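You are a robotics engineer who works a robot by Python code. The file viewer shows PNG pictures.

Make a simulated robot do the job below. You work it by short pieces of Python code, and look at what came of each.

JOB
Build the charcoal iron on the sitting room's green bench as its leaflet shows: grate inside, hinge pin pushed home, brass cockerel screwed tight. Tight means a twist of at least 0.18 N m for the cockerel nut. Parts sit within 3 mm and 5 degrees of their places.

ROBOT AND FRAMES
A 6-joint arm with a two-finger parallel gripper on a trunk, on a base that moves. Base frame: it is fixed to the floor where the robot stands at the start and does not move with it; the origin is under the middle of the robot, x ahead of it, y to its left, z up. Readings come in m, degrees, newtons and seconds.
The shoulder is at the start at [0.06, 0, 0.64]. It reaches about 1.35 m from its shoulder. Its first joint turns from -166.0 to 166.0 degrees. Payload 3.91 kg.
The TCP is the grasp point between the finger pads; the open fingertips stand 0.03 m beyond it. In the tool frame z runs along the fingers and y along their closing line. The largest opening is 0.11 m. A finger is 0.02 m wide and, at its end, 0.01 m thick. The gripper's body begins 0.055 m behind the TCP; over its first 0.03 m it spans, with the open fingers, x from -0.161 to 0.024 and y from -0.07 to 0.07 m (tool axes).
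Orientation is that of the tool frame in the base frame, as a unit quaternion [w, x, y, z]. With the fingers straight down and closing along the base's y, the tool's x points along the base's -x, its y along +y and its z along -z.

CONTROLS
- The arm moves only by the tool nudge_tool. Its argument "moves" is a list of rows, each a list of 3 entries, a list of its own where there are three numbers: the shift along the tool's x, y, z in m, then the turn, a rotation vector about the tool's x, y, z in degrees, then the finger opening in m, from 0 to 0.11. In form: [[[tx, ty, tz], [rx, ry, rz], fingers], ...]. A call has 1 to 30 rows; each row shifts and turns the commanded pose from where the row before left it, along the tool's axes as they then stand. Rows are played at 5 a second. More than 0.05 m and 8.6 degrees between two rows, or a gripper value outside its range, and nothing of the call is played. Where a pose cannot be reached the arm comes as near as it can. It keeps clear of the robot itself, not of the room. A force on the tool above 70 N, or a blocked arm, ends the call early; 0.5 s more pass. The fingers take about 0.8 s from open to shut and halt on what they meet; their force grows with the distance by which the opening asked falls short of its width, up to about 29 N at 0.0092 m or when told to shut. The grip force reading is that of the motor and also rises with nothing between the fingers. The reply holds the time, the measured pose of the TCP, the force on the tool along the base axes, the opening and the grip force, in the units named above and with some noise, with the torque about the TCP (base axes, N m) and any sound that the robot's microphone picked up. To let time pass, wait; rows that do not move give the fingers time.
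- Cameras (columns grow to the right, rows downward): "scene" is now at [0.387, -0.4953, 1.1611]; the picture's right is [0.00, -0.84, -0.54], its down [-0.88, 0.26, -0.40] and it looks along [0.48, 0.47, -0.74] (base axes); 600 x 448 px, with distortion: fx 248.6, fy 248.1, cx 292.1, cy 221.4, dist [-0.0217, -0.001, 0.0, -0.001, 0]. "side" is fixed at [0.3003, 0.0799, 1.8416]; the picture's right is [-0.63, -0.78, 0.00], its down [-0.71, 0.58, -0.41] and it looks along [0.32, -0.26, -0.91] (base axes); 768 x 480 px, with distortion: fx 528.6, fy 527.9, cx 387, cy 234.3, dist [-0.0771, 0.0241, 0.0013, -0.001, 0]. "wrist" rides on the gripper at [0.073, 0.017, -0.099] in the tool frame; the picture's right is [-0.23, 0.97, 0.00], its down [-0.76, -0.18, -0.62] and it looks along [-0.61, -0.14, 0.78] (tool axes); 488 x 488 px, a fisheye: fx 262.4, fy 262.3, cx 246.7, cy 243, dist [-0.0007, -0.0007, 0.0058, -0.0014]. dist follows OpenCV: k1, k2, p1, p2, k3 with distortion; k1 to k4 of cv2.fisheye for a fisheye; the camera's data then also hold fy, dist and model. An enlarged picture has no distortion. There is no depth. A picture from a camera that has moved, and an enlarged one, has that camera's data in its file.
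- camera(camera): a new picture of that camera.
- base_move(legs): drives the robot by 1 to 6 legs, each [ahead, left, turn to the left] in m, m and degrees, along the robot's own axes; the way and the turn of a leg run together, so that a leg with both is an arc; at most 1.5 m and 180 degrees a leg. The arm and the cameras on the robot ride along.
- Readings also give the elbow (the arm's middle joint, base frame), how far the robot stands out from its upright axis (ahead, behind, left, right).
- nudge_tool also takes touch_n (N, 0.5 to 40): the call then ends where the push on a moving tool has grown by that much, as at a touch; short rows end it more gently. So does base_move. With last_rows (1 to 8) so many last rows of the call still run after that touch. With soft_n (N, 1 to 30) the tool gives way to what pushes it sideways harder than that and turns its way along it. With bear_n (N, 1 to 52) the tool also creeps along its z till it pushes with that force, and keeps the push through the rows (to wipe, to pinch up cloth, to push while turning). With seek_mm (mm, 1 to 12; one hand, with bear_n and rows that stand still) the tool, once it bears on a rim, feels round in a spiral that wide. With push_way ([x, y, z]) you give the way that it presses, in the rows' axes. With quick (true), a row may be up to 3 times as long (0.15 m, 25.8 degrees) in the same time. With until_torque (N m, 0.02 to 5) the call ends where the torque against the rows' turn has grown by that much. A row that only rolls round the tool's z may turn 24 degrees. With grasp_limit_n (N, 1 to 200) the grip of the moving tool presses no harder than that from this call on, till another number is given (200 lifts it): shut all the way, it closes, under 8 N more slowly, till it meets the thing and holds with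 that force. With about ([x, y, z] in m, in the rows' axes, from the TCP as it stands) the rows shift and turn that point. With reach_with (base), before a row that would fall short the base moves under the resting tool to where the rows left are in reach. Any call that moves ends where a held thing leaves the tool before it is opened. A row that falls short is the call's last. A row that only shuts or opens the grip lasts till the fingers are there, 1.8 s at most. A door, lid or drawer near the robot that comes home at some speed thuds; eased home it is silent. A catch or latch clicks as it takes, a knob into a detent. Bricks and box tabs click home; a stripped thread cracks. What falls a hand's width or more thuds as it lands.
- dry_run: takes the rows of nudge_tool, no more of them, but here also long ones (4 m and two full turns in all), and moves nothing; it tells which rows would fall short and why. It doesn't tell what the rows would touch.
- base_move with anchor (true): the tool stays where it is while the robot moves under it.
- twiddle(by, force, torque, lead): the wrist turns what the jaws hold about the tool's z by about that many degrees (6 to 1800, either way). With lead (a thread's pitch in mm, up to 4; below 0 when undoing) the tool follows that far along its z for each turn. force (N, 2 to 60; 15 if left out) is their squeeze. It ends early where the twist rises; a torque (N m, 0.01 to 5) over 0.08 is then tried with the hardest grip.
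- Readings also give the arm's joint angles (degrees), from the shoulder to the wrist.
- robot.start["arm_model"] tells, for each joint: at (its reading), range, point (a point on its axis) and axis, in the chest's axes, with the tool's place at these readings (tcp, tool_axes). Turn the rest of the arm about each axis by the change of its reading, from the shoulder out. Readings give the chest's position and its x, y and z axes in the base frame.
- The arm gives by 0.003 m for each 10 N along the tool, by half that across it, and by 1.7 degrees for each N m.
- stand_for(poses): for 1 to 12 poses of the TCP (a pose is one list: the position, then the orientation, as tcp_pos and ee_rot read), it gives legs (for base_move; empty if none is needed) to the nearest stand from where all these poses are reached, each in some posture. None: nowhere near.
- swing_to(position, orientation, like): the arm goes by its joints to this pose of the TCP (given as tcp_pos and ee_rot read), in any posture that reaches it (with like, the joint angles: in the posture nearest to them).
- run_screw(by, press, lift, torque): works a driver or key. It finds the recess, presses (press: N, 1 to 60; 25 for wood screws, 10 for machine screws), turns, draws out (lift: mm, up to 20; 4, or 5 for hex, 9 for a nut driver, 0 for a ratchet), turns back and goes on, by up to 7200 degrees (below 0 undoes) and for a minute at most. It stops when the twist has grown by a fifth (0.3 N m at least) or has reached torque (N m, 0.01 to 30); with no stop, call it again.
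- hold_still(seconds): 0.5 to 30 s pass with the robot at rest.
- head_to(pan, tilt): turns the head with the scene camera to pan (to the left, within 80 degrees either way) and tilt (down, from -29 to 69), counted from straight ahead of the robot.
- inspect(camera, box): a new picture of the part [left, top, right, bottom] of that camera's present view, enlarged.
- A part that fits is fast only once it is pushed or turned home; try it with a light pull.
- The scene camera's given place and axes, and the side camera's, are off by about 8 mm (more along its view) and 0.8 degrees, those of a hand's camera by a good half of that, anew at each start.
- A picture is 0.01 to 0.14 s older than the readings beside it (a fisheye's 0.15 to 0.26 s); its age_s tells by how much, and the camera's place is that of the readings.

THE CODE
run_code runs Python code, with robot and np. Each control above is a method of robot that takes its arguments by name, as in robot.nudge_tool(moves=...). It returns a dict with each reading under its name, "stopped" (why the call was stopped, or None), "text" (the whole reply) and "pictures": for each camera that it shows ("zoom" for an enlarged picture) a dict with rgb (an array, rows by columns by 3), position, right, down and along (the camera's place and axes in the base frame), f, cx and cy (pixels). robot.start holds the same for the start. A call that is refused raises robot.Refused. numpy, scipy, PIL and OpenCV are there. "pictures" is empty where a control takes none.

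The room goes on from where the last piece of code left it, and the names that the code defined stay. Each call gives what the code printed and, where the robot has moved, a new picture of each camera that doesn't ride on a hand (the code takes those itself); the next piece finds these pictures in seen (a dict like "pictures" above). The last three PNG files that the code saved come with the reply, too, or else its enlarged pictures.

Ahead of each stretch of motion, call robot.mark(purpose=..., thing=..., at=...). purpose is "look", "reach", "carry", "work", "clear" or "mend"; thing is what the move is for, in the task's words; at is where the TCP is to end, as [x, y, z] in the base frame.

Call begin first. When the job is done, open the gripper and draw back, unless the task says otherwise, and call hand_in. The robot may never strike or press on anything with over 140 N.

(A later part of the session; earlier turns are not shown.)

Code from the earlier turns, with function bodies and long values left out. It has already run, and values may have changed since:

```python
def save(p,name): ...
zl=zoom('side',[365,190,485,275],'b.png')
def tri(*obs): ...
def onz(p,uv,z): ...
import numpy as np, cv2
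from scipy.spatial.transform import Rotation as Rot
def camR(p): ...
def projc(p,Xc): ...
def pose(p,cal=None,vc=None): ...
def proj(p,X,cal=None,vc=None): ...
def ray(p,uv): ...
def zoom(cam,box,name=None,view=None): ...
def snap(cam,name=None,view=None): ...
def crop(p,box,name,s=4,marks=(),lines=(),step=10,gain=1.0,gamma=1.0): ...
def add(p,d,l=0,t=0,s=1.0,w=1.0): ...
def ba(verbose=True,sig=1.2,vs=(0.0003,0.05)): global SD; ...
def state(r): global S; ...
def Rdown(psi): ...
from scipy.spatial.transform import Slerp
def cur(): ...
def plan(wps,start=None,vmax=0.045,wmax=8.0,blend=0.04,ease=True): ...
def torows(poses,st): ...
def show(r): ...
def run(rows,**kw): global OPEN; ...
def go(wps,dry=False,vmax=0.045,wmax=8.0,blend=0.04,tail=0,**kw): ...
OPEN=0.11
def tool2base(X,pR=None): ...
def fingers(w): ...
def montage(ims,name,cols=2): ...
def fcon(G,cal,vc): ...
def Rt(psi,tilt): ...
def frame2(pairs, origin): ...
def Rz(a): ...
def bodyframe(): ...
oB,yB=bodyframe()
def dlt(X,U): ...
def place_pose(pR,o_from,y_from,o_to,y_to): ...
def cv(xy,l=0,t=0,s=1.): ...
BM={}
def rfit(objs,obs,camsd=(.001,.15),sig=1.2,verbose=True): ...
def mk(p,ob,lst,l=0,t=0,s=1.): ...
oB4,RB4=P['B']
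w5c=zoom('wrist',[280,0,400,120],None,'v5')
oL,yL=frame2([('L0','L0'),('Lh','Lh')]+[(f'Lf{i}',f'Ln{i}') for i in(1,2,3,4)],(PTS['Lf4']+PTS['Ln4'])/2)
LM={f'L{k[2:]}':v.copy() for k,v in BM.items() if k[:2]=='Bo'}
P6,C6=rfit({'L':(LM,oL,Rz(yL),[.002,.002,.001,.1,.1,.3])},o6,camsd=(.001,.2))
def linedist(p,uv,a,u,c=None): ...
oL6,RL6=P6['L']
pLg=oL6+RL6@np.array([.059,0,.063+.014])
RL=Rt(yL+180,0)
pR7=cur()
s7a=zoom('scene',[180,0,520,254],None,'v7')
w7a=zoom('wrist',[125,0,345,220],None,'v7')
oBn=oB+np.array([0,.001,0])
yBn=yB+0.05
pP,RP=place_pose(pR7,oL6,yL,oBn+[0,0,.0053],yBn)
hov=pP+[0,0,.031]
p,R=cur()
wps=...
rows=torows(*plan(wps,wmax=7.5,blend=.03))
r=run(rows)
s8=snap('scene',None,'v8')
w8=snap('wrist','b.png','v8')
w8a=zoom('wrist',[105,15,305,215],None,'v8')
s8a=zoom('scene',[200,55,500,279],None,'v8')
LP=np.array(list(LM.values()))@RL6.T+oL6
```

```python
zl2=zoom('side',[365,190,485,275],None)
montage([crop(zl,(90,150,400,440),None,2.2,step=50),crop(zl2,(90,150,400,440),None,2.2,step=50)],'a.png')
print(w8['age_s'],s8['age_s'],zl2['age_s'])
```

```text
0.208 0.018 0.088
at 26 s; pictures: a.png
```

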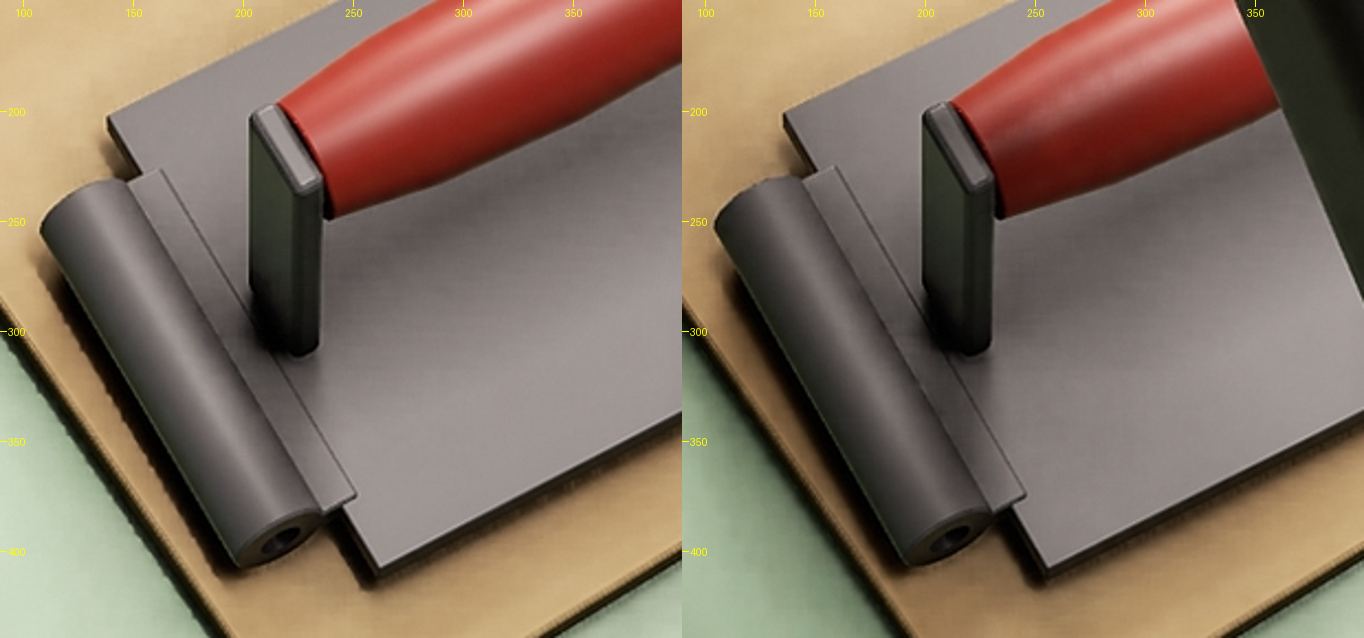

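```python
o=mk(zl,'A',{'Ln4':(399,848),'Lf4':(105,355),'Tn':(294,816),'Pr':(299,388)},95,55,2.4)
sh=onz(zl2,cv((1048-682,566),90,150,2.2),oL[2])-onz(zl,cv((379,566),90,150,2.2),oL[2]); sh2=onz(zl2,cv((783-682,115),90,150,2.2),oL[2])-onz(zl,cv((107,117),90,150,2.2),oL[2]); print(sh*1000,sh2*1000)
oL9=oL6+(sh+sh2)/2; dy=np.degrees((Rz(yL).T@(sh-sh2))[0]/.099); yL9=yL+dy*.5; print(dy)
pLg=oL9+Rz(yL9)@np.array([.0576,0,.063+.004]); RL=Rt(yL9+180,0)
robot.mark(purpose='mend',thing='lid',at=[float(v) for v in pLg])
r=go([(pLg+[0,0,.075],RL,0.05),(pLg+[0,0,.04],RL,0.05),(pLg,RL,0.045)],vmax=0.03,blend=.02,tail=1)
p,R=cur(); print('err mm',(p-pLg)*1000,np.degrees(Rot.from_matrix(R@RL.T).as_rotvec()))
Z=lambda n,w=0.0:[[[0,0,0],[0,0,0],w]]*n
if not r['stopped'] and np.linalg.norm(p-pLg)<0.003:
    r=run(Z(3))
    w9=snap('wrist',None,'v9'); s9=snap('scene',None,'v9'); pR9=cur()
    for k in range(2):
        r=run([[[0,0,.003],[0,0,0],0.0]]+Z(3))
w10=snap('wrist',None,'v10'); s10=snap('scene',None,'v10')
montage([s9,s10],'b.png')
```

```text
[1.4322 1.7483 0.    ] [0.9905 0.5835 0.    ]
-0.709227173819154
t 28.1 tcp [ 0.6408 -0.2669  0.8463] z [ 0.  0. -1.] psi 79.45 F [0.0, 0.2, 0.1] T [-0.03, -0.03, -0.02] w 0.0453 g 0.0 J [24.7, 6.5, 0.0, 106.3, 0.0, 67.1, -104.2] stop None
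  | joints allow a turn about the tool's z of: [270.0, -60.0]
err mm [-0.404  -1.2541  0.6927] [0.     0.     0.2349]
t 29.0 tcp [ 0.6408 -0.2667  0.8462] z [-0.0028  0.0003 -1.    ] psi 79.45 F [-1.7, -1.2, -0.5] T [-0.01, -0.02, 0.06] w 0.0295 g 29.0 J [24.7, 6.5, 0.0, 106.3, 0.0, 67.1, -104.2] stop None
  | mean force: [-0.43, -0.54, 0.33] | joints allow a turn about the tool's z of: [270.0, -60.0]
t 29.9 tcp [ 0.6408 -0.2667  0.8462] z [-0.0028  0.0003 -1.    ] psi 79.45 F [-1.7, -1.8, 5.5] T [-0.02, 0.02, -0.02] w 0.0295 g 29.7 J [24.7, 6.5, 0.0, 106.3, 0.0, 67.1, -104.2] stop None
  | mean force: [-0.24, -1.89, 5.13] | joints allow a turn about the tool's z of: [270.0, -60.0]
t 30.8 tcp [ 0.6408 -0.2666  0.8462] z [-0.0028  0.0003 -1.    ] psi 79.45 F [-1.5, -1.9, 13.1] T [-0.01, 0.02, -0.01] w 0.0295 g 29.2 J [24.7, 6.6, 0.0, 106.2, 0.0, 67.1, -104.2] stop None
  | mean force: [-0.75, -1.76, 12.96] | joints allow a turn about the tool's z of: [270.0, -60.0]
at 31 s; pictures: scene, side, b.png
```

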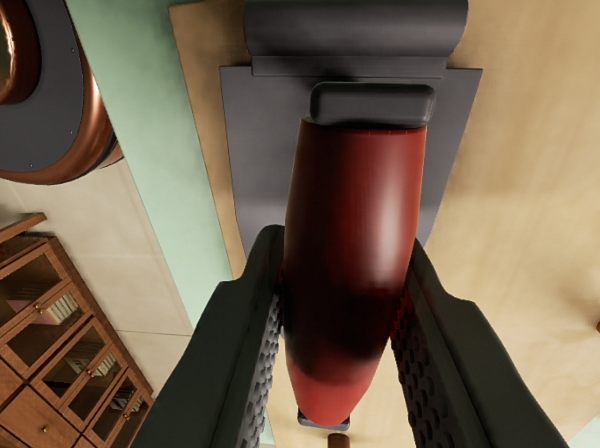

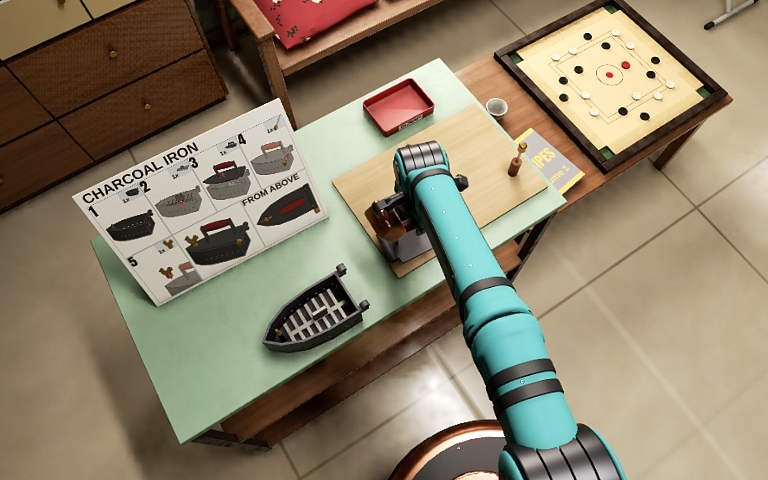

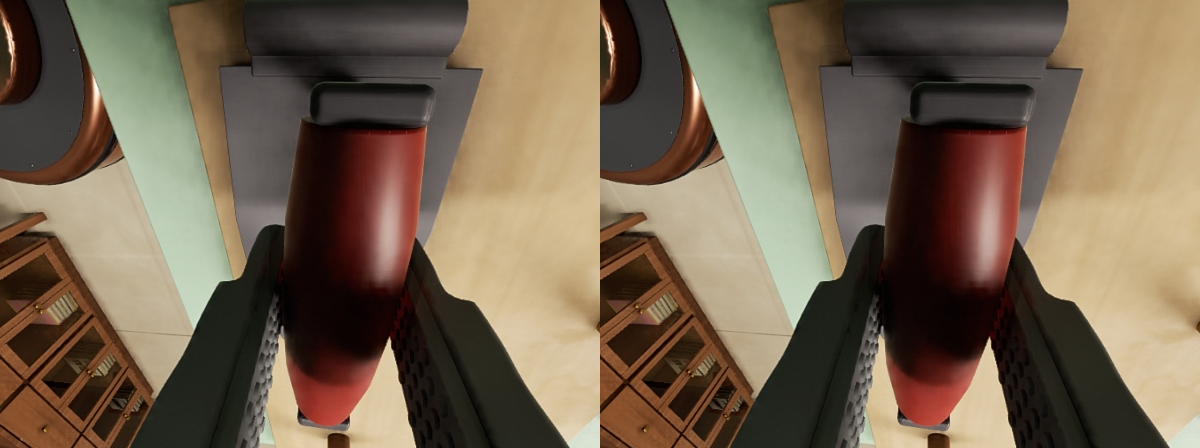

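```python
r=run([[[0,0,.004],[0,0,0],0.0]]+Z(3))
s11=snap('scene',None,'v9')
r=run([[[0,0,-.0025],[0,0,0],0.0]]*5+Z(3))
s12=snap('scene',None,'v9')
r=run([[[0,0,-.0015],[0,0,0],0.0]]*3+Z(3))
s13=snap('scene',None,'v9'); w13=snap('wrist',None,'v9')
montage([s10,s11,s12,s13],'b.png'); montage([w10,w13],'c.png')
```

```text
t 31.7 tcp [ 0.6408 -0.2666  0.8461] z [ 0.0028 -0.0003 -1.    ] psi 79.54 F [2.7, -2.7, 23.0] T [0.01, 0.02, 0.0] w 0.0295 g 28.6 J [24.7, 6.5, 0.0, 106.3, 0.0, 66.9, -104.2] stop None
  | mean force: [2.32, -2.75, 21.84] | joints allow a turn about the tool's z of: [270.0, -60.0]
t 33.4 tcp [ 0.6388 -0.2656  0.8466] z [ 0.  0. -1.] psi 79.45 F [-0.2, -0.2, -4.2] T [-0.03, -0.12, -0.06] w 0.0295 g 28.8 J [24.7, 6.3, 0.0, 106.4, 0.1, 67.0, -104.2] stop None
  | mean force: [0.43, -0.54, -3.99] | joints allow a turn about the tool's z of: [270.0, -60.0]
t 34.7 tcp [ 0.6399 -0.2669  0.8508] z [-0.0026  0.0031 -1.    ] psi 79.45 F [-0.6, -0.4, -8.2] T [0.05, 0.01, 0.0] w 0.0295 g 29.3 J [24.7, 6.2, 0.0, 106.1, 0.1, 67.6, -104.3] stop None
  | mean force: [-0.06, 0.04, -7.69] | joints allow a turn about the tool's z of: [270.0, -60.0]
at 35 s; pictures: scene, side, b.png, c.png
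```

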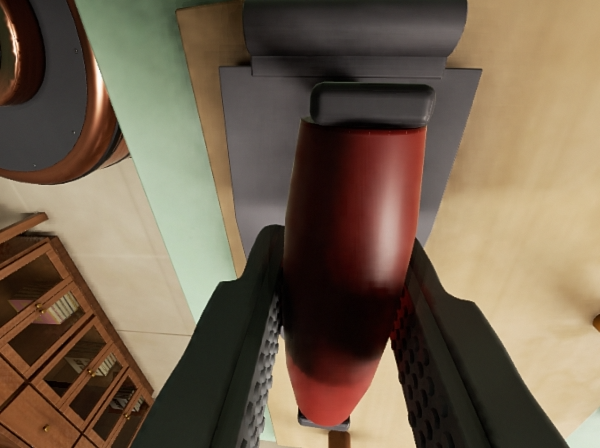

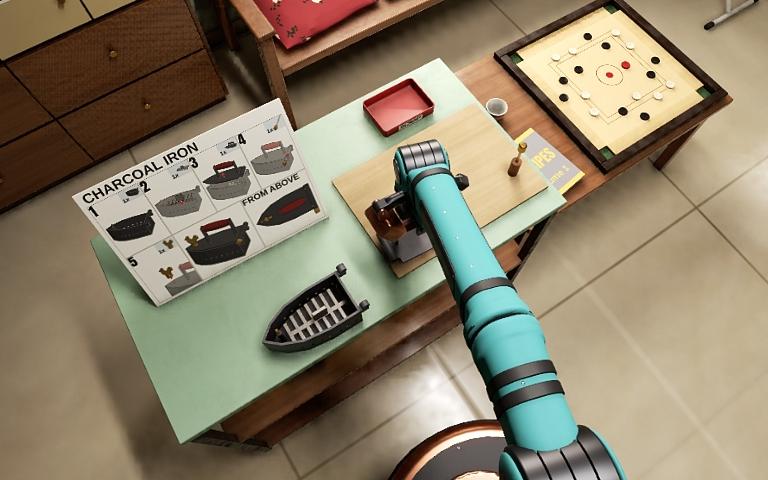

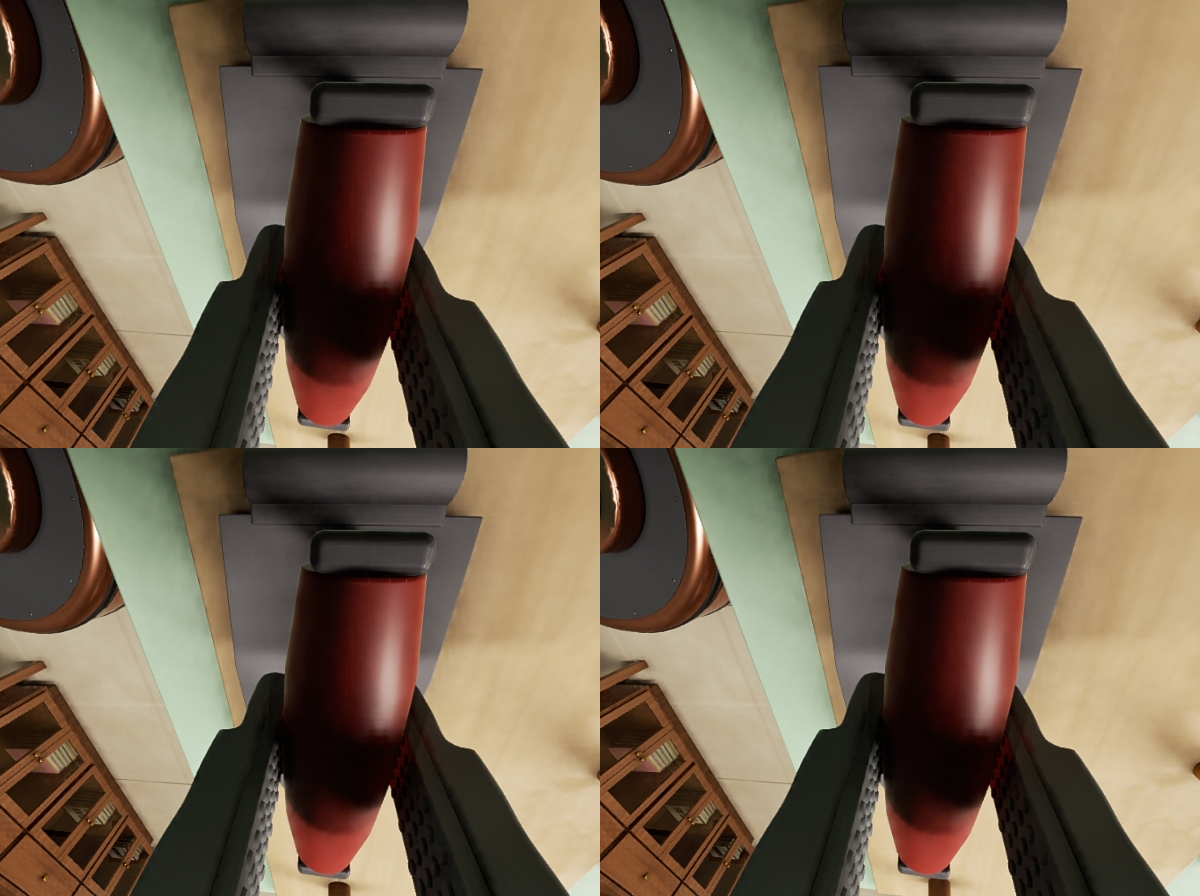

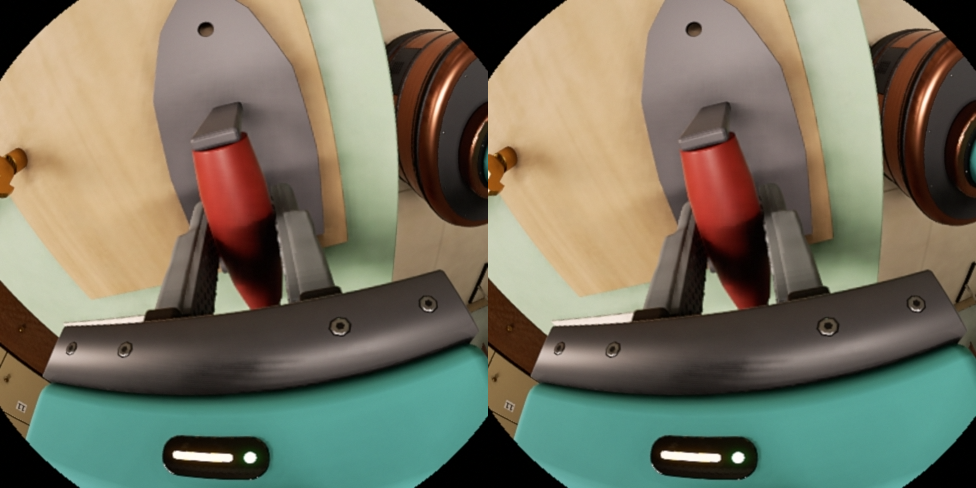

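```python
def plan(wps,start=None,vmax=0.045,wmax=8.0,blend=0.04,ramp=2):
    p0,R0,w0_=start if start is not None else (*cur(),OPEN)
    P=[np.array(p0,float)]+[np.array(w[0],float) for w in wps]; Rs=[R0]+[w[1] for w in wps]; W=[w0_]+[w[2] for w in wps]
    dp=[];dR=[];dw=[]
    for i in range(len(wps)):
        rv=Rot.from_matrix(Rs[i].T@Rs[i+1]).as_rotvec()
        c=max(np.linalg.norm(P[i+1]-P[i])/vmax,np.degrees(np.linalg.norm(rv))/wmax,1e-3); n=max(2,int(c*40))
        for k in range(n):
            s=(k+1)/n; dp.append(P[i]+s*(P[i+1]-P[i])); dR.append(Rs[i]@Rot.from_rotvec(rv*s).as_matrix()); dw.append(W[i]+s*(W[i+1]-W[i]))
    dp=np.array([P[0]]+dp); q=Rot.from_matrix(np.array([R0]+dR)).as_quat(); dw=np.array([W[0]]+dw)
    for i in range(1,len(q)):
        if q[i]@q[i-1]<0: q[i]*=-1
    if len(wps)>1 and blend>0:
        h=min(int(40*blend/vmax),len(dp)//2-1)
        def sm(a):
            b=np.r_[2*a[0]-a[h:0:-1],a,2*a[-1]-a[-2:-h-2:-1]]; k=np.ones(2*h+1)/(2*h+1)
            return np.array([np.convolve(b[:,j],k,'valid') for j in range(a.shape[1])]).T
        if h>0: dp=sm(dp); q=sm(q)
    rr=Rot.from_quat(q)
    c=np.r_[0,np.cumsum(np.maximum(np.maximum(np.linalg.norm(np.diff(dp,axis=0),axis=1)/vmax,np.degrees((rr[:-1].inv()*rr[1:]).magnitude())/wmax),1e-9))]
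    T=c[-1]; n=1
    while True:
        k=np.arange(n); wt=np.minimum(1,np.minimum(k+1,n-k)/(ramp+1))
        if wt.sum()>=T: break
        n+=1
    s=np.minimum(np.cumsum(wt)/wt.sum()*T,T); sl_=Slerp(c,rr)
    return [(np.array([np.interp(t,c,dp[:,j]) for j in range(3)]),sl_(t).as_matrix(),float(np.interp(t,c,dw))) for t in s],(p0,R0)
def go(wps,dry=False,vmax=0.045,wmax=8.0,blend=0.04,ramp=2,tail=0,**kw):
    rows=torows(*plan(wps,vmax=vmax,wmax=wmax,blend=blend,ramp=ramp))
    rows+= [[[0,0,0],[0,0,0],rows[-1][2]]]*tail
    if dry:
        print(len(rows),'rows'); print(robot.dry_run(moves=rows[:30])['text']); return rows
    return run(rows,**kw)
pP,RP=place_pose(pR9,oL9,yL9,oBn+[0,0,.0053],yBn); hov=pP+[0,0,.034]; print(pP)
p,R=cur()
wps=[(p+[0,0,.05],Rz(-22)@R,0),([0.635,-0.235,0.955],Rz(-70)@R,0),([0.622,-0.04,0.968],Rz(-158)@R,0),(hov,RP,0)]
rows=torows(*plan(wps,vmax=.028,wmax=7.6,blend=.025,ramp=4)); print(len(rows))
robot.mark(purpose='carry',thing='lid',at=[float(v) for v in pP])
r=run(rows+Z(30-len(rows))[:2]) if len(rows)<=30 else None
s14=snap('scene',None,'v14'); w14=snap('wrist','b.png','v14'); pR14=cur()
```

```text
[ 0.6177 -0.004   0.9081]
28
t 40.9 tcp [ 0.6198 -0.001   0.9455] z [ 0.0042 -0.0016 -1.    ] psi -96.08 F [-0.3, 0.2, -7.2] T [-0.04, -0.01, -0.02] w 0.0295 g 29.3 J [0.1, -3.2, 0.0, 106.8, -0.1, 76.1, 96.1] stop None
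  | mean force: [0.03, 0.05, -7.57] | joints allow a turn about the tool's z of: [70.0, -260.0]
at 41 s; pictures: scene, side, b.png
```

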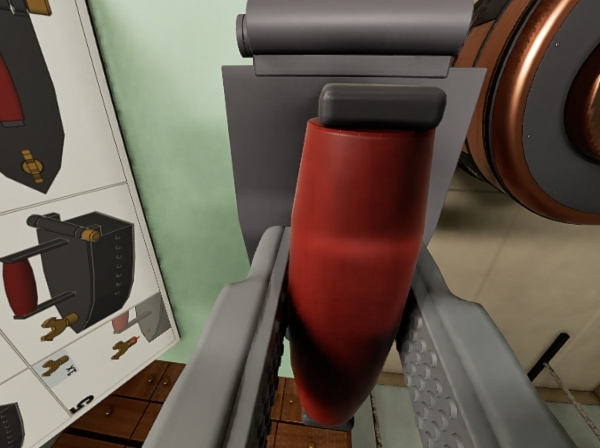

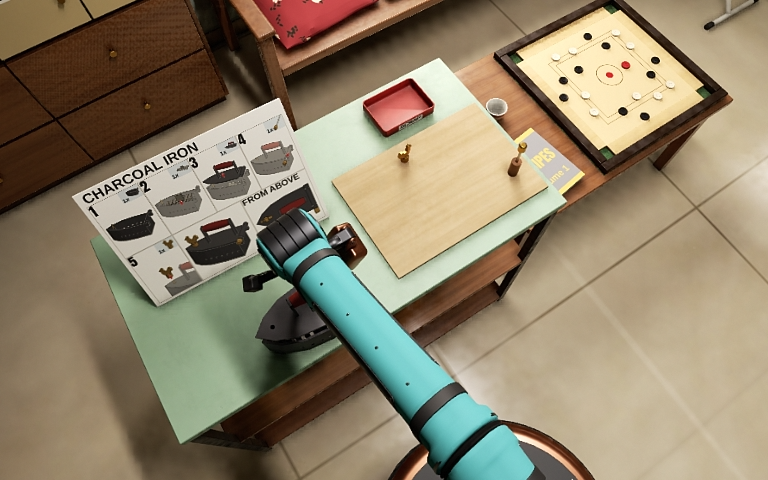

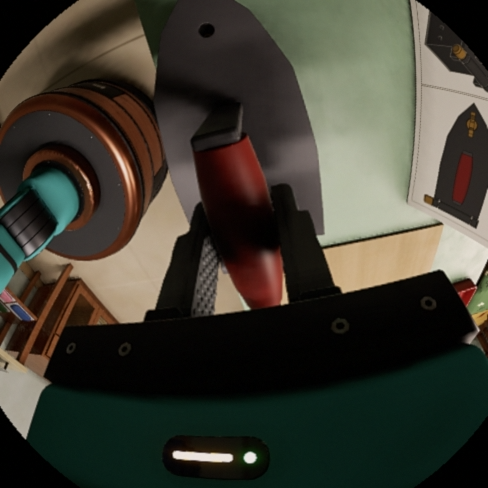

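```python
oL14=pR14[0]+pR14[1]@pR9[1].T@(oL9-pR9[0]); RL14=pR14[1]@pR9[1].T@Rz(yL9)
def both(oL_,RL_,oB_,RB_): return np.r_[np.array(list(LM.values()))@RL_.T+oL_,np.array(list(BM.values()))@RB_.T+oB_]
allp=both(oL14,RL14,oBn,Rz(yBn))
s14a=zoom('scene',[205,0,505,224],None,'v14'); w14a=zoom('wrist',[130,0,310,180],None,'v14'); z14=zoom('side',[240,280,368,360],None)
crop(s14a,(0,0,600,448),'a.png',2.2,marks=proj(s14a,allp),step=50,gamma=.7)
crop(w14a,(0,0,488,488),'b.png',2.2,marks=proj(w14a,allp),step=50,gamma=.55)
crop(z14,(60,40,660,460),'c.png',2.2,marks=proj(z14,allp),step=50,gamma=.6)
```

```text
at 41 s; pictures: a.png, b.png, c.png
```

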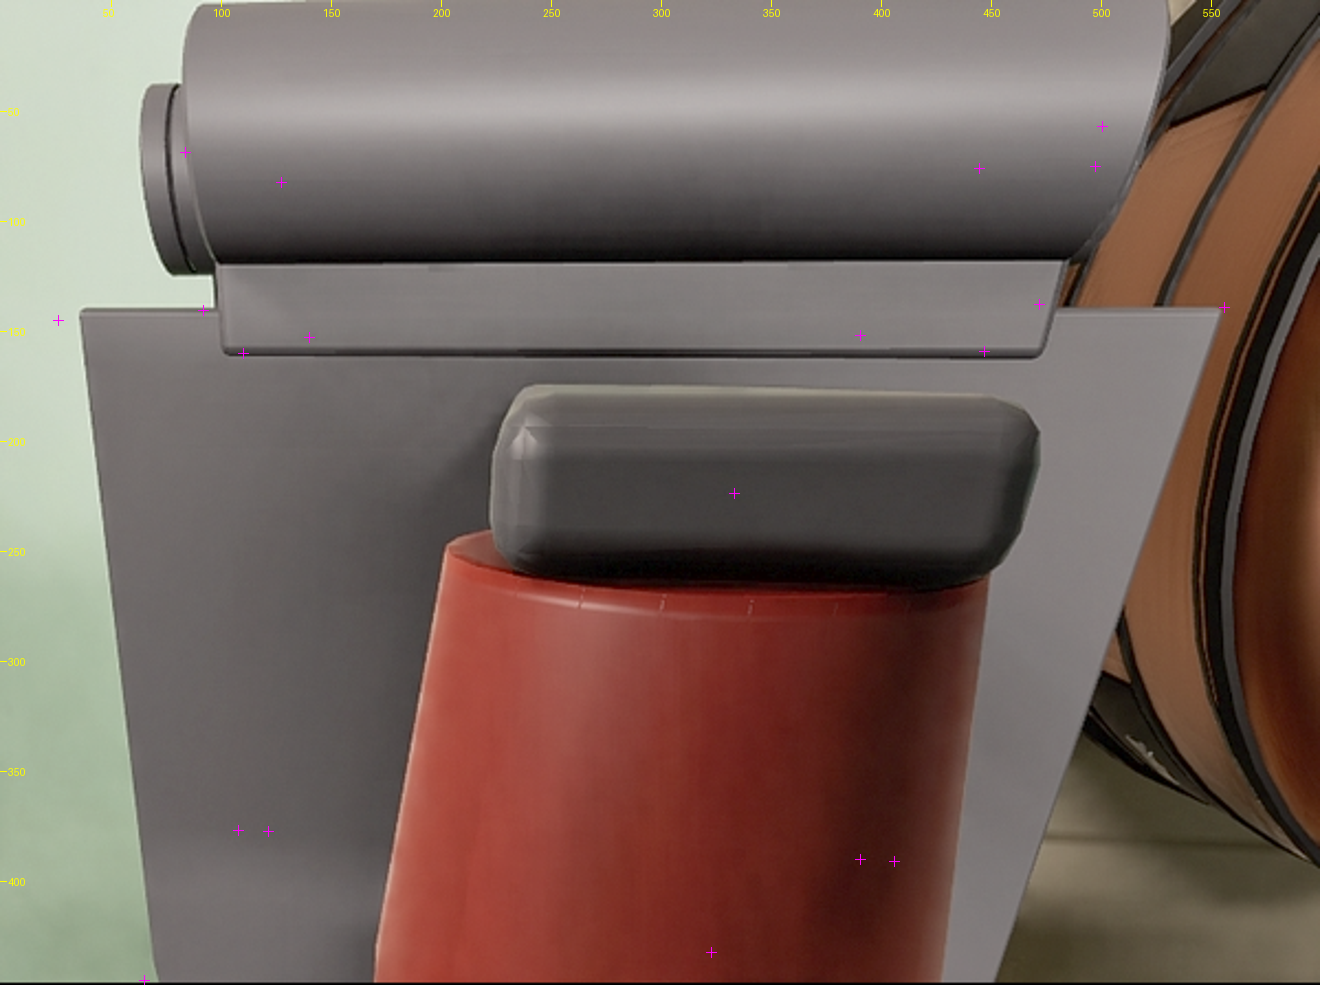

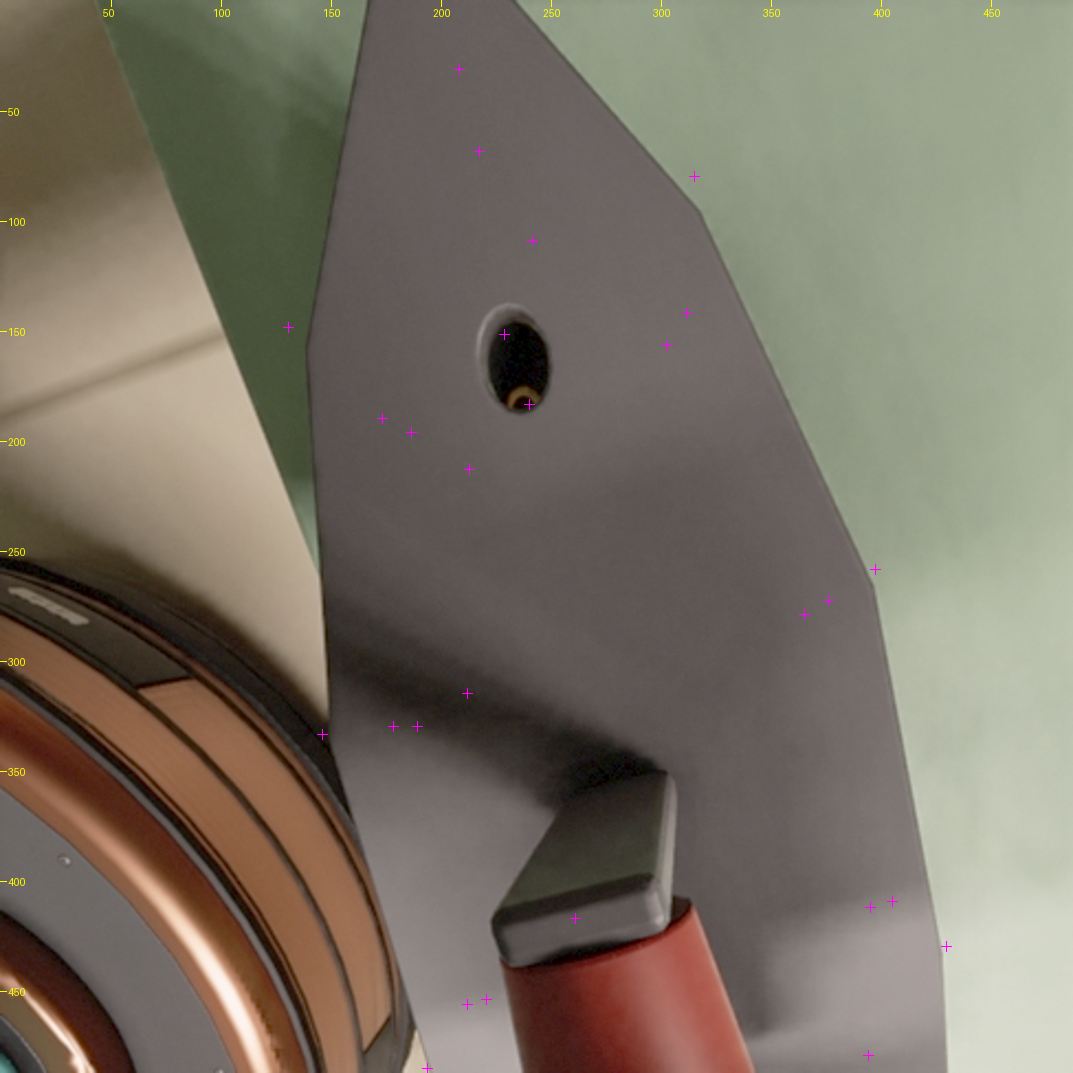

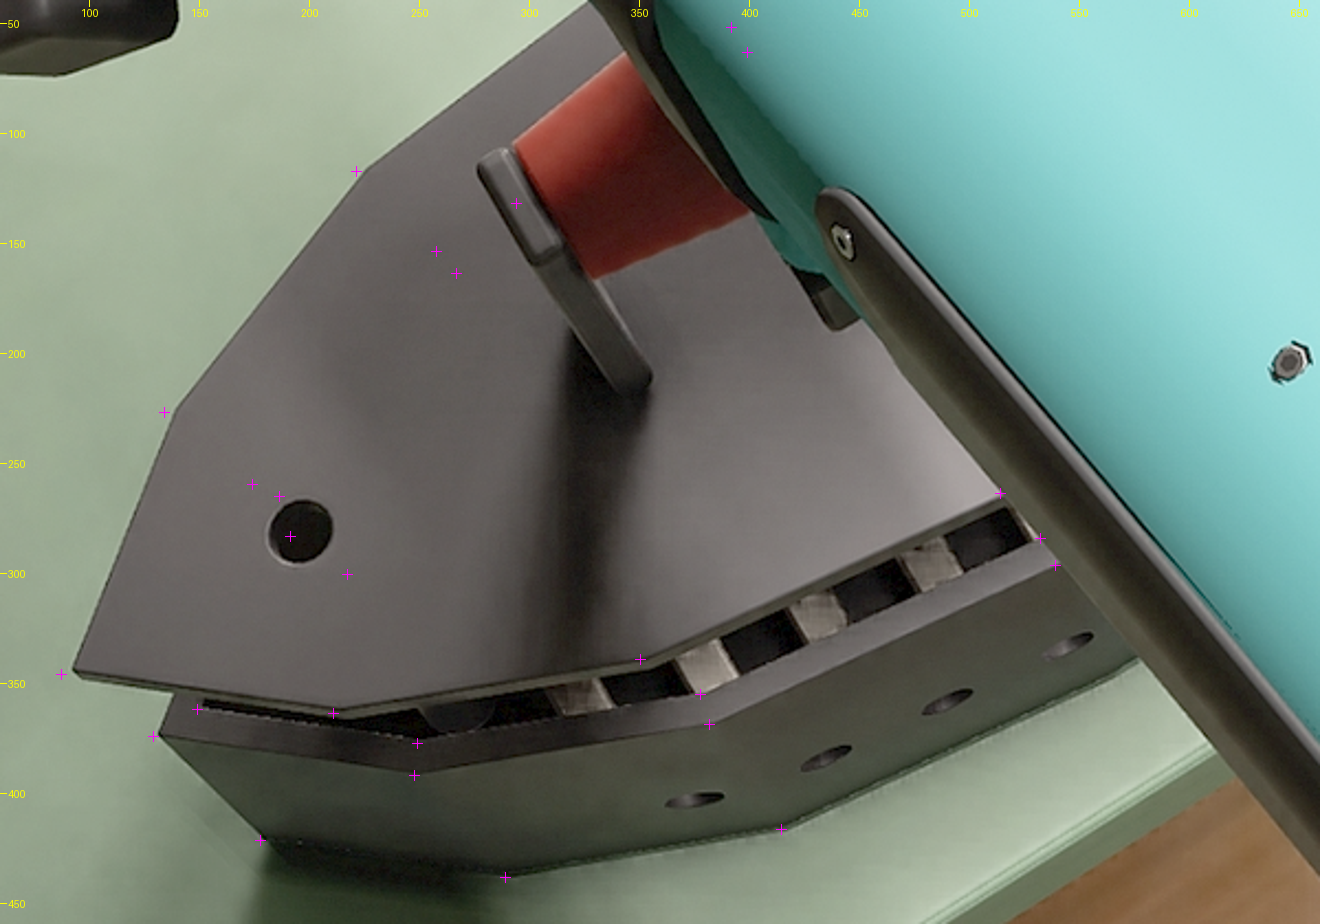

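```python
BM['Hfo']=np.array([-12,-49.8,5.3])/1000
o14=mk(s14a,'L',[('Ln4',(79,310)),('Lf4',(1222,310)),(('Ln4','Ln3'),(157,975)),(('Lf4','Lf3'),(995,980))],s=2.2)+mk(s14a,'B',{'Hfo':(188,179)},s=2.2)
o14+=mk(w14a,'L',{'Lf1':(306,345),'Ln1':(699,210),'Ln2':(874,585),'Lh':(514,358),'Lf2':(329,740),'Pf':(580,925)},s=2.2)+mk(w14a,'B',{'stud':(523,404)},s=2.2)
o14+=mk(z14,'L',{'L0':(73,670),'Lf1':(341,710),'Lf2':(648,659),'Ln1':(176,408),'Ln2':(366,169),'Lh':(300,532),'Pf':(520,205)},60,40,2.2)+mk(z14,'B',{'Bo0':(159,734),'Bon1':(419,772),'Bon2':(715,723),'Bb0':(267,839),'Bin1':(421,740)},60,40,2.2)
P14,C14=rfit({'B':(BM,oBn,Rz(yBn),[.0015,.0015,.001,.03,.03,.1]),'L':(LM,oL14,RL14,[.002,.002,.0015,.6,.6,.7])},o14,camsd=(.001,.2))
def relBL(P):
    oB_,RB_=P['B']; oL_,RL_=P['L']
    f=lambda x:(RB_.T@(oL_+RL_@np.array(x)-oB_)-np.array(x)-[0,0,.0053])*1000
    print('hinge off',f([-.012,0,0]).round(2),'hole off',f([.1576,0,0]).round(2),'rot',np.degrees(Rot.from_matrix(RB_.T@RL_).as_rotvec()).round(2))
relBL(P14)
# hole sizes
def rad(p,uvs,o,n):
    X=[]
    for uv in uvs:
        a,d=ray(p,uv); X.append(a+d*((o-a)@n)/(d@n))
    return np.array(X)
X=rad(w14a,[cv(q,s=2.2) for q in[(511,303),(521,414),(477,352),(551,366)]],P14['L'][0],P14['L'][1][:,2]); print('lid hole dia',np.linalg.norm(X[0]-X[1]),np.linalg.norm(X[2]-X[3]))
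X=rad(w5c,[cv(q,s=1.4) for q in[(920-683,298),(914-683,431),(933-683,188),(917-683,508)]],oB4+RB4@BM['Hni']-[0,0,.002],RB4[:,1]); print('lug hole dia',np.linalg.norm(X[0]-X[1]),'lug face dia',np.linalg.norm(X[2]-X[3]))
```

```text
worst [(3.4, 'wrist', 'stud'), (1.6, 'wrist', 'Ln1'), (1.5, 'scene', 'Hfo'), (1.3, 'wrist', 'Lh'), (1.3, 'side', 'Pf')] rms 1.12
B d mm [-0.69 -0.06  1.12] deg [-0.    0.   -0.03] sd [0.7  0.67 0.76] [0.03 0.03 0.09]
L d mm [-0.82 -0.69 -2.23] deg [-0.4   0.07 -0.46] sd [0.66 0.64 0.67] [0.18 0.2  0.12]
('scene', 'v14') [ 0.34 -0.43  0.15] [ 0.08 -0.01  0.1 ]
('side', None) [-0.23 -0.39  0.  ] [ 0.09  0.   -0.12]
('wrist', 'v14') [ 0.41  1.02 -0.29] [-0.14  0.    0.09]
hinge off [ 2.43 -1.96 34.26] hole off [ 2.43 -2.53 32.83] rot [-0.06  0.48 -0.19]
lid hole dia 0.009864752447276397 0.009429933877705847
lug hole dia 0.007034405834018987 lug face dia 0.0162847344201037
at 41 s; pictures: none, as the robot has not moved
```

```python
def to_seat(P,pR,h):
    oB_,RB_=P['B']; oL_,RL_=P['L']; D=RB_@RL_.T
    return oB_+[0,0,.0053+h]+D@(pR[0]-oL_), D@pR[1]
p1,R1=to_seat(P14,pR14,.026); p2,_=to_seat(P14,pR14,.0125)
robot.mark(purpose='carry',thing='lid',at=[float(v) for v in to_seat(P14,pR14,0)[0]])
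r=go([(p1,R1,0),(p2,R1,0)],vmax=.005,blend=.002,ramp=1,tail=2,touch_n=4); print((cur()[0]-p2)*1000)
pR15=cur()
def carry(P,pa,pb): return pb[0]+pb[1]@pa[1].T@(P[0]-pa[0]), pb[1]@pa[1].T@P[1]
oL15,RL15=carry(P14['L'],pR14,pR15); allp=both(oL15,RL15,*P14['B'])
s15a=zoom('scene',[205,0,505,224],None,'v15'); w15a=zoom('wrist',[130,0,310,180],None,'v15'); z15=zoom('side',[240,280,368,360],None)
crop(s15a,(0,0,600,300),'a.png',2.2,marks=proj(s15a,allp),step=50,gamma=.7)
crop(w15a,(0,0,488,488),'b.png',2.2,marks=proj(w15a,allp),step=50,gamma=.55)
crop(z15,(60,40,660,460),'c.png',2.2,marks=proj(z15,allp),step=50,gamma=.6)
```

```text
t 42.6 tcp [ 0.6166 -0.0037  0.9234] z [ 0.0016  0.0042 -1.    ] psi -96.16 F [-0.1, 0.7, -8.1] T [-0.01, 0.04, -0.04] w 0.0295 g 28.2 J [0.5, -3.2, 0.0, 109.0, 0.3, 73.9, 95.5] stop None
  | mean force: [0.16, 0.42, -8.03] | joints allow a turn about the tool's z of: [70.0, -260.0]
[-0.7419  0.0586 -0.9443]
at 43 s; pictures: scene, side, a.png, b.png, c.png
```

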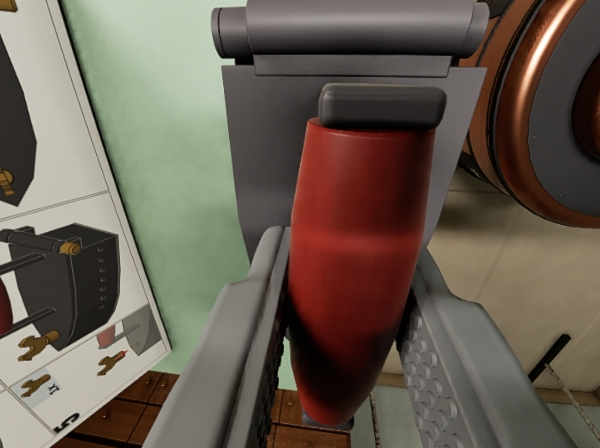

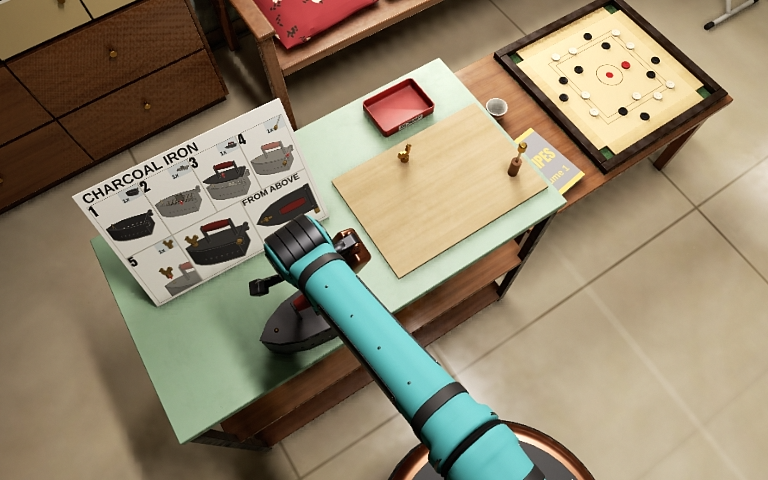

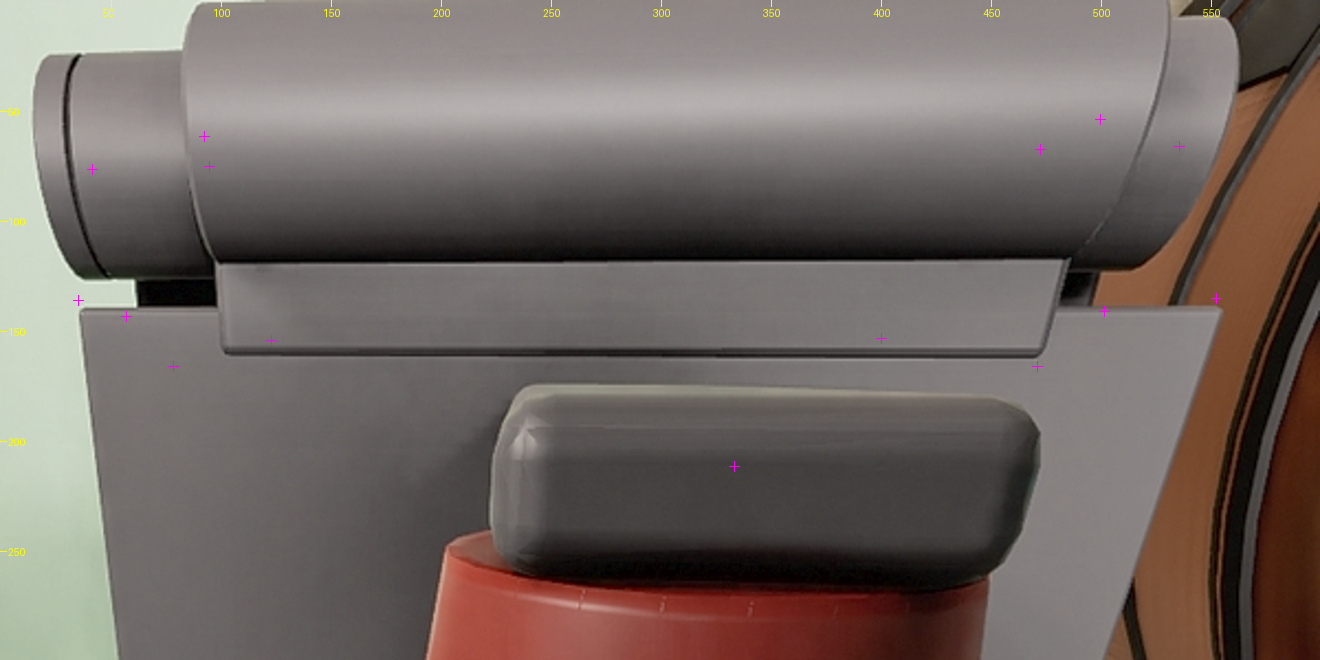

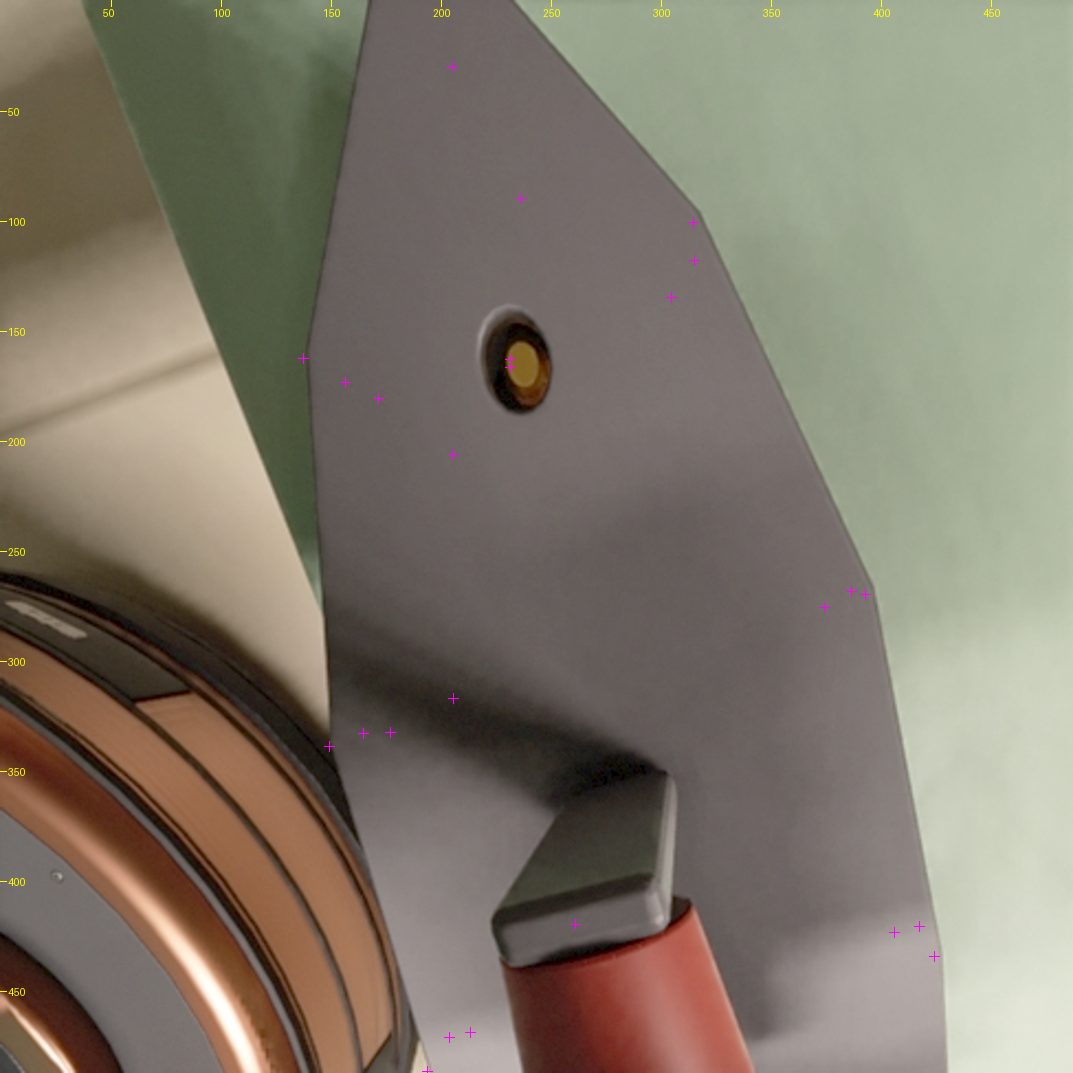

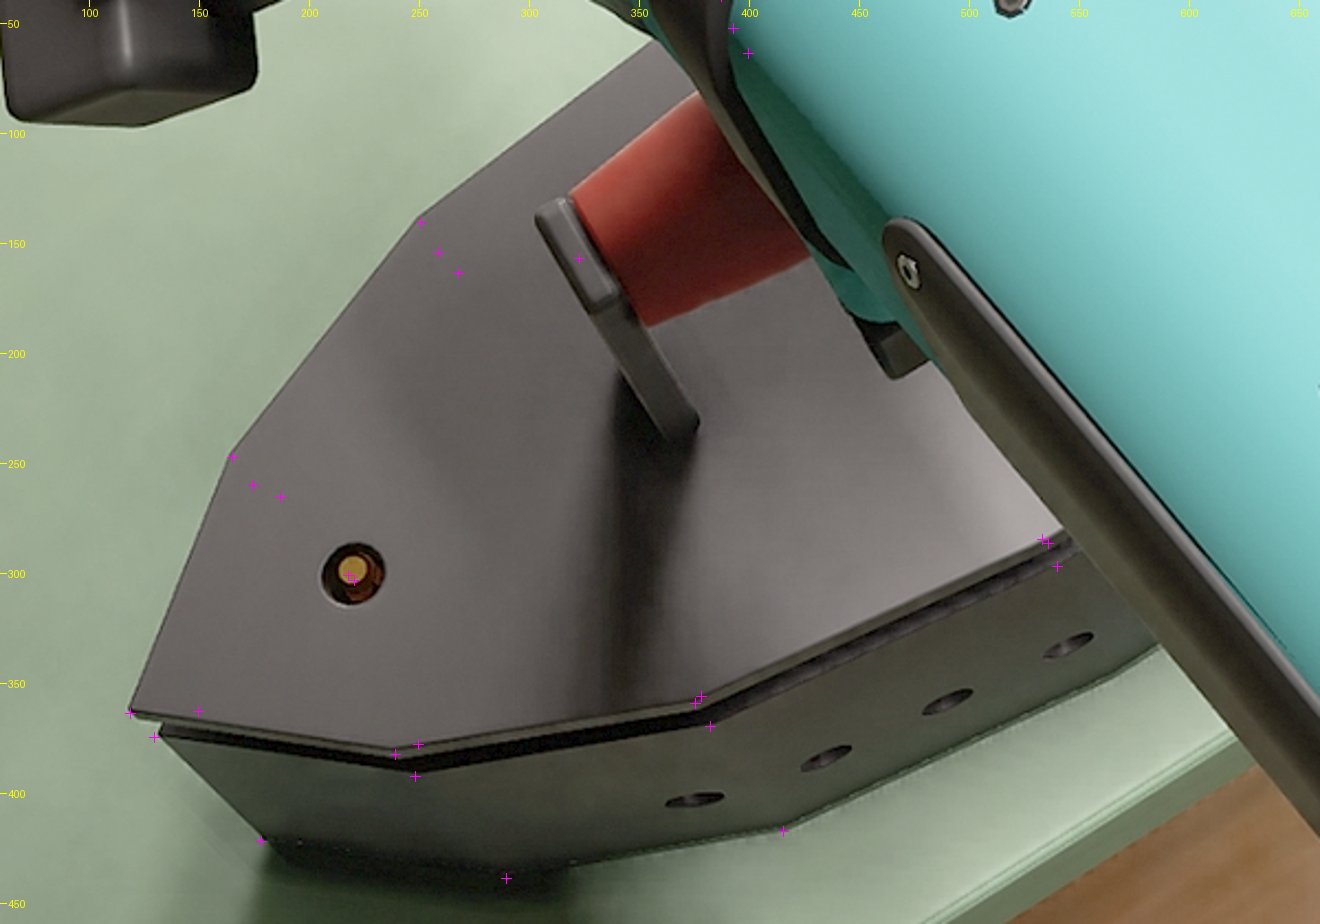

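```python
o15=mk(s15a,'L',[('Ln4',(79,310)),('Lf4',(1222,310))],s=2.2)+mk(s15a,'B',{'Hfo':(97,166),'Hno':(1175,143)},s=2.2)
o15+=mk(w15a,'L',{'Lf1':(306,346),'Ln1':(699,211),'Ln2':(875,586),'Lh':(514,359),'Lf2':(329,741),'Pf':(580,925)},s=2.2)+mk(w15a,'B',{'stud':(523,364)},s=2.2)
o15+=mk(z15,'L',{'L0':(129,709),'Lf1':(396,747),'Lf2':(700,697),'Ln1':(230,453),'Ln2':(417,217),'Lh':(353,574),'Pf':(578,256)},60,40,2.2)+mk(z15,'B',{'Bo0':(159,734),'Bon1':(419,772),'Bon2':(715,723),'Bb0':(267,839),'stud':(352,570)},60,40,2.2)
P15,C15=rfit({'B':(BM,*P14['B'],[.001,.001,.001,.03,.03,.1]),'L':(LM,oL15,RL15,[.001,.001,.001,.3,.3,.4])},o15,camsd=(.001,.2))
relBL(P15)
```

```text
worst [(2.9, 'side', 'Lf2'), (1.7, 'side', 'Lf1'), (1.5, 'wrist', 'Ln2'), (1.4, 'side', 'Bon2'), (1.2, 'scene', 'Hno')] rms 1.15
B d mm [ 0.21 -0.47 -0.8 ] deg [0. 0. 0.] sd [0.54 0.53 0.58] [0.03 0.03 0.08]
L d mm [0.14 0.43 0.89] deg [ 0.14 -0.16  0.02] sd [0.53 0.51 0.57] [0.15 0.17 0.11]
('scene', 'v15') [ 0.28 -0.33  0.16] [ 0.04 -0.02  0.01]
('side', None) [ 0.04  0.24 -0.2 ] [ 0.04  0.01 -0.08]
('wrist', 'v15') [-0.67  0.14 -0.04] [-0.03  0.08  0.05]
hinge off [ 0.65  1.4  13.42] hole off [ 0.65  0.64 13.39] rot [-0.02  0.01 -0.26]
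at 43 s; pictures: none, as the robot has not moved
```

```python
p1,R1=to_seat(P15,pR15,.0095); p2,_=to_seat(P15,pR15,-.004)
robot.mark(purpose='carry',thing='lid',at=[float(v) for v in to_seat(P15,pR15,0)[0]])
r=go([(p1,R1,0),(p2,R1,0)],vmax=.0025,blend=.001,ramp=0,tail=2,touch_n=8); print((cur()[0]-to_seat(P15,pR15,0)[0])*1000)
pR16=cur()
oL16,RL16=carry(P15['L'],pR15,pR16); allp=both(oL16,RL16,*P15['B'])
s16a=zoom('scene',[195,0,515,239],None,'v16'); w16a=zoom('wrist',[130,0,310,180],None,'v16'); z16=zoom('side',[240,280,368,360],None)
crop(s16a,(0,0,600,300),'a.png',2.2,step=50,gamma=.7)
crop(w16a,(100,50,400,350),'b.png',2.2,step=50,gamma=.55)
crop(z16,(60,40,660,460),'c.png',2.2,step=50,gamma=.6)
```

```text
t 45.1 tcp [ 0.6175 -0.0049  0.9086] z [ 0.0018  0.007  -1.    ] psi -96.16 F [0.6, -0.3, -4.5] T [0.06, 0.14, -0.03] w 0.0295 g 29.2 J [0.7, -2.8, 0.0, 110.1, 0.4, 72.5, 95.3] stop stopped in row 10: the force on the tool changed by as much as was asked; the commanded pose now lies on the row's line, as far along as the tool got
  | mean force: [0.93, -0.35, 0.62] | joints allow a turn about the tool's z of: [70.0, -260.0] | stopped in row 10: the force on the tool changed by as much as was asked; the commanded pose now lies on the row's line, as far along as the tool got
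[-0.1295 -0.4137 -1.3914]
at 45 s; pictures: scene, side, a.png, b.png, c.png
```

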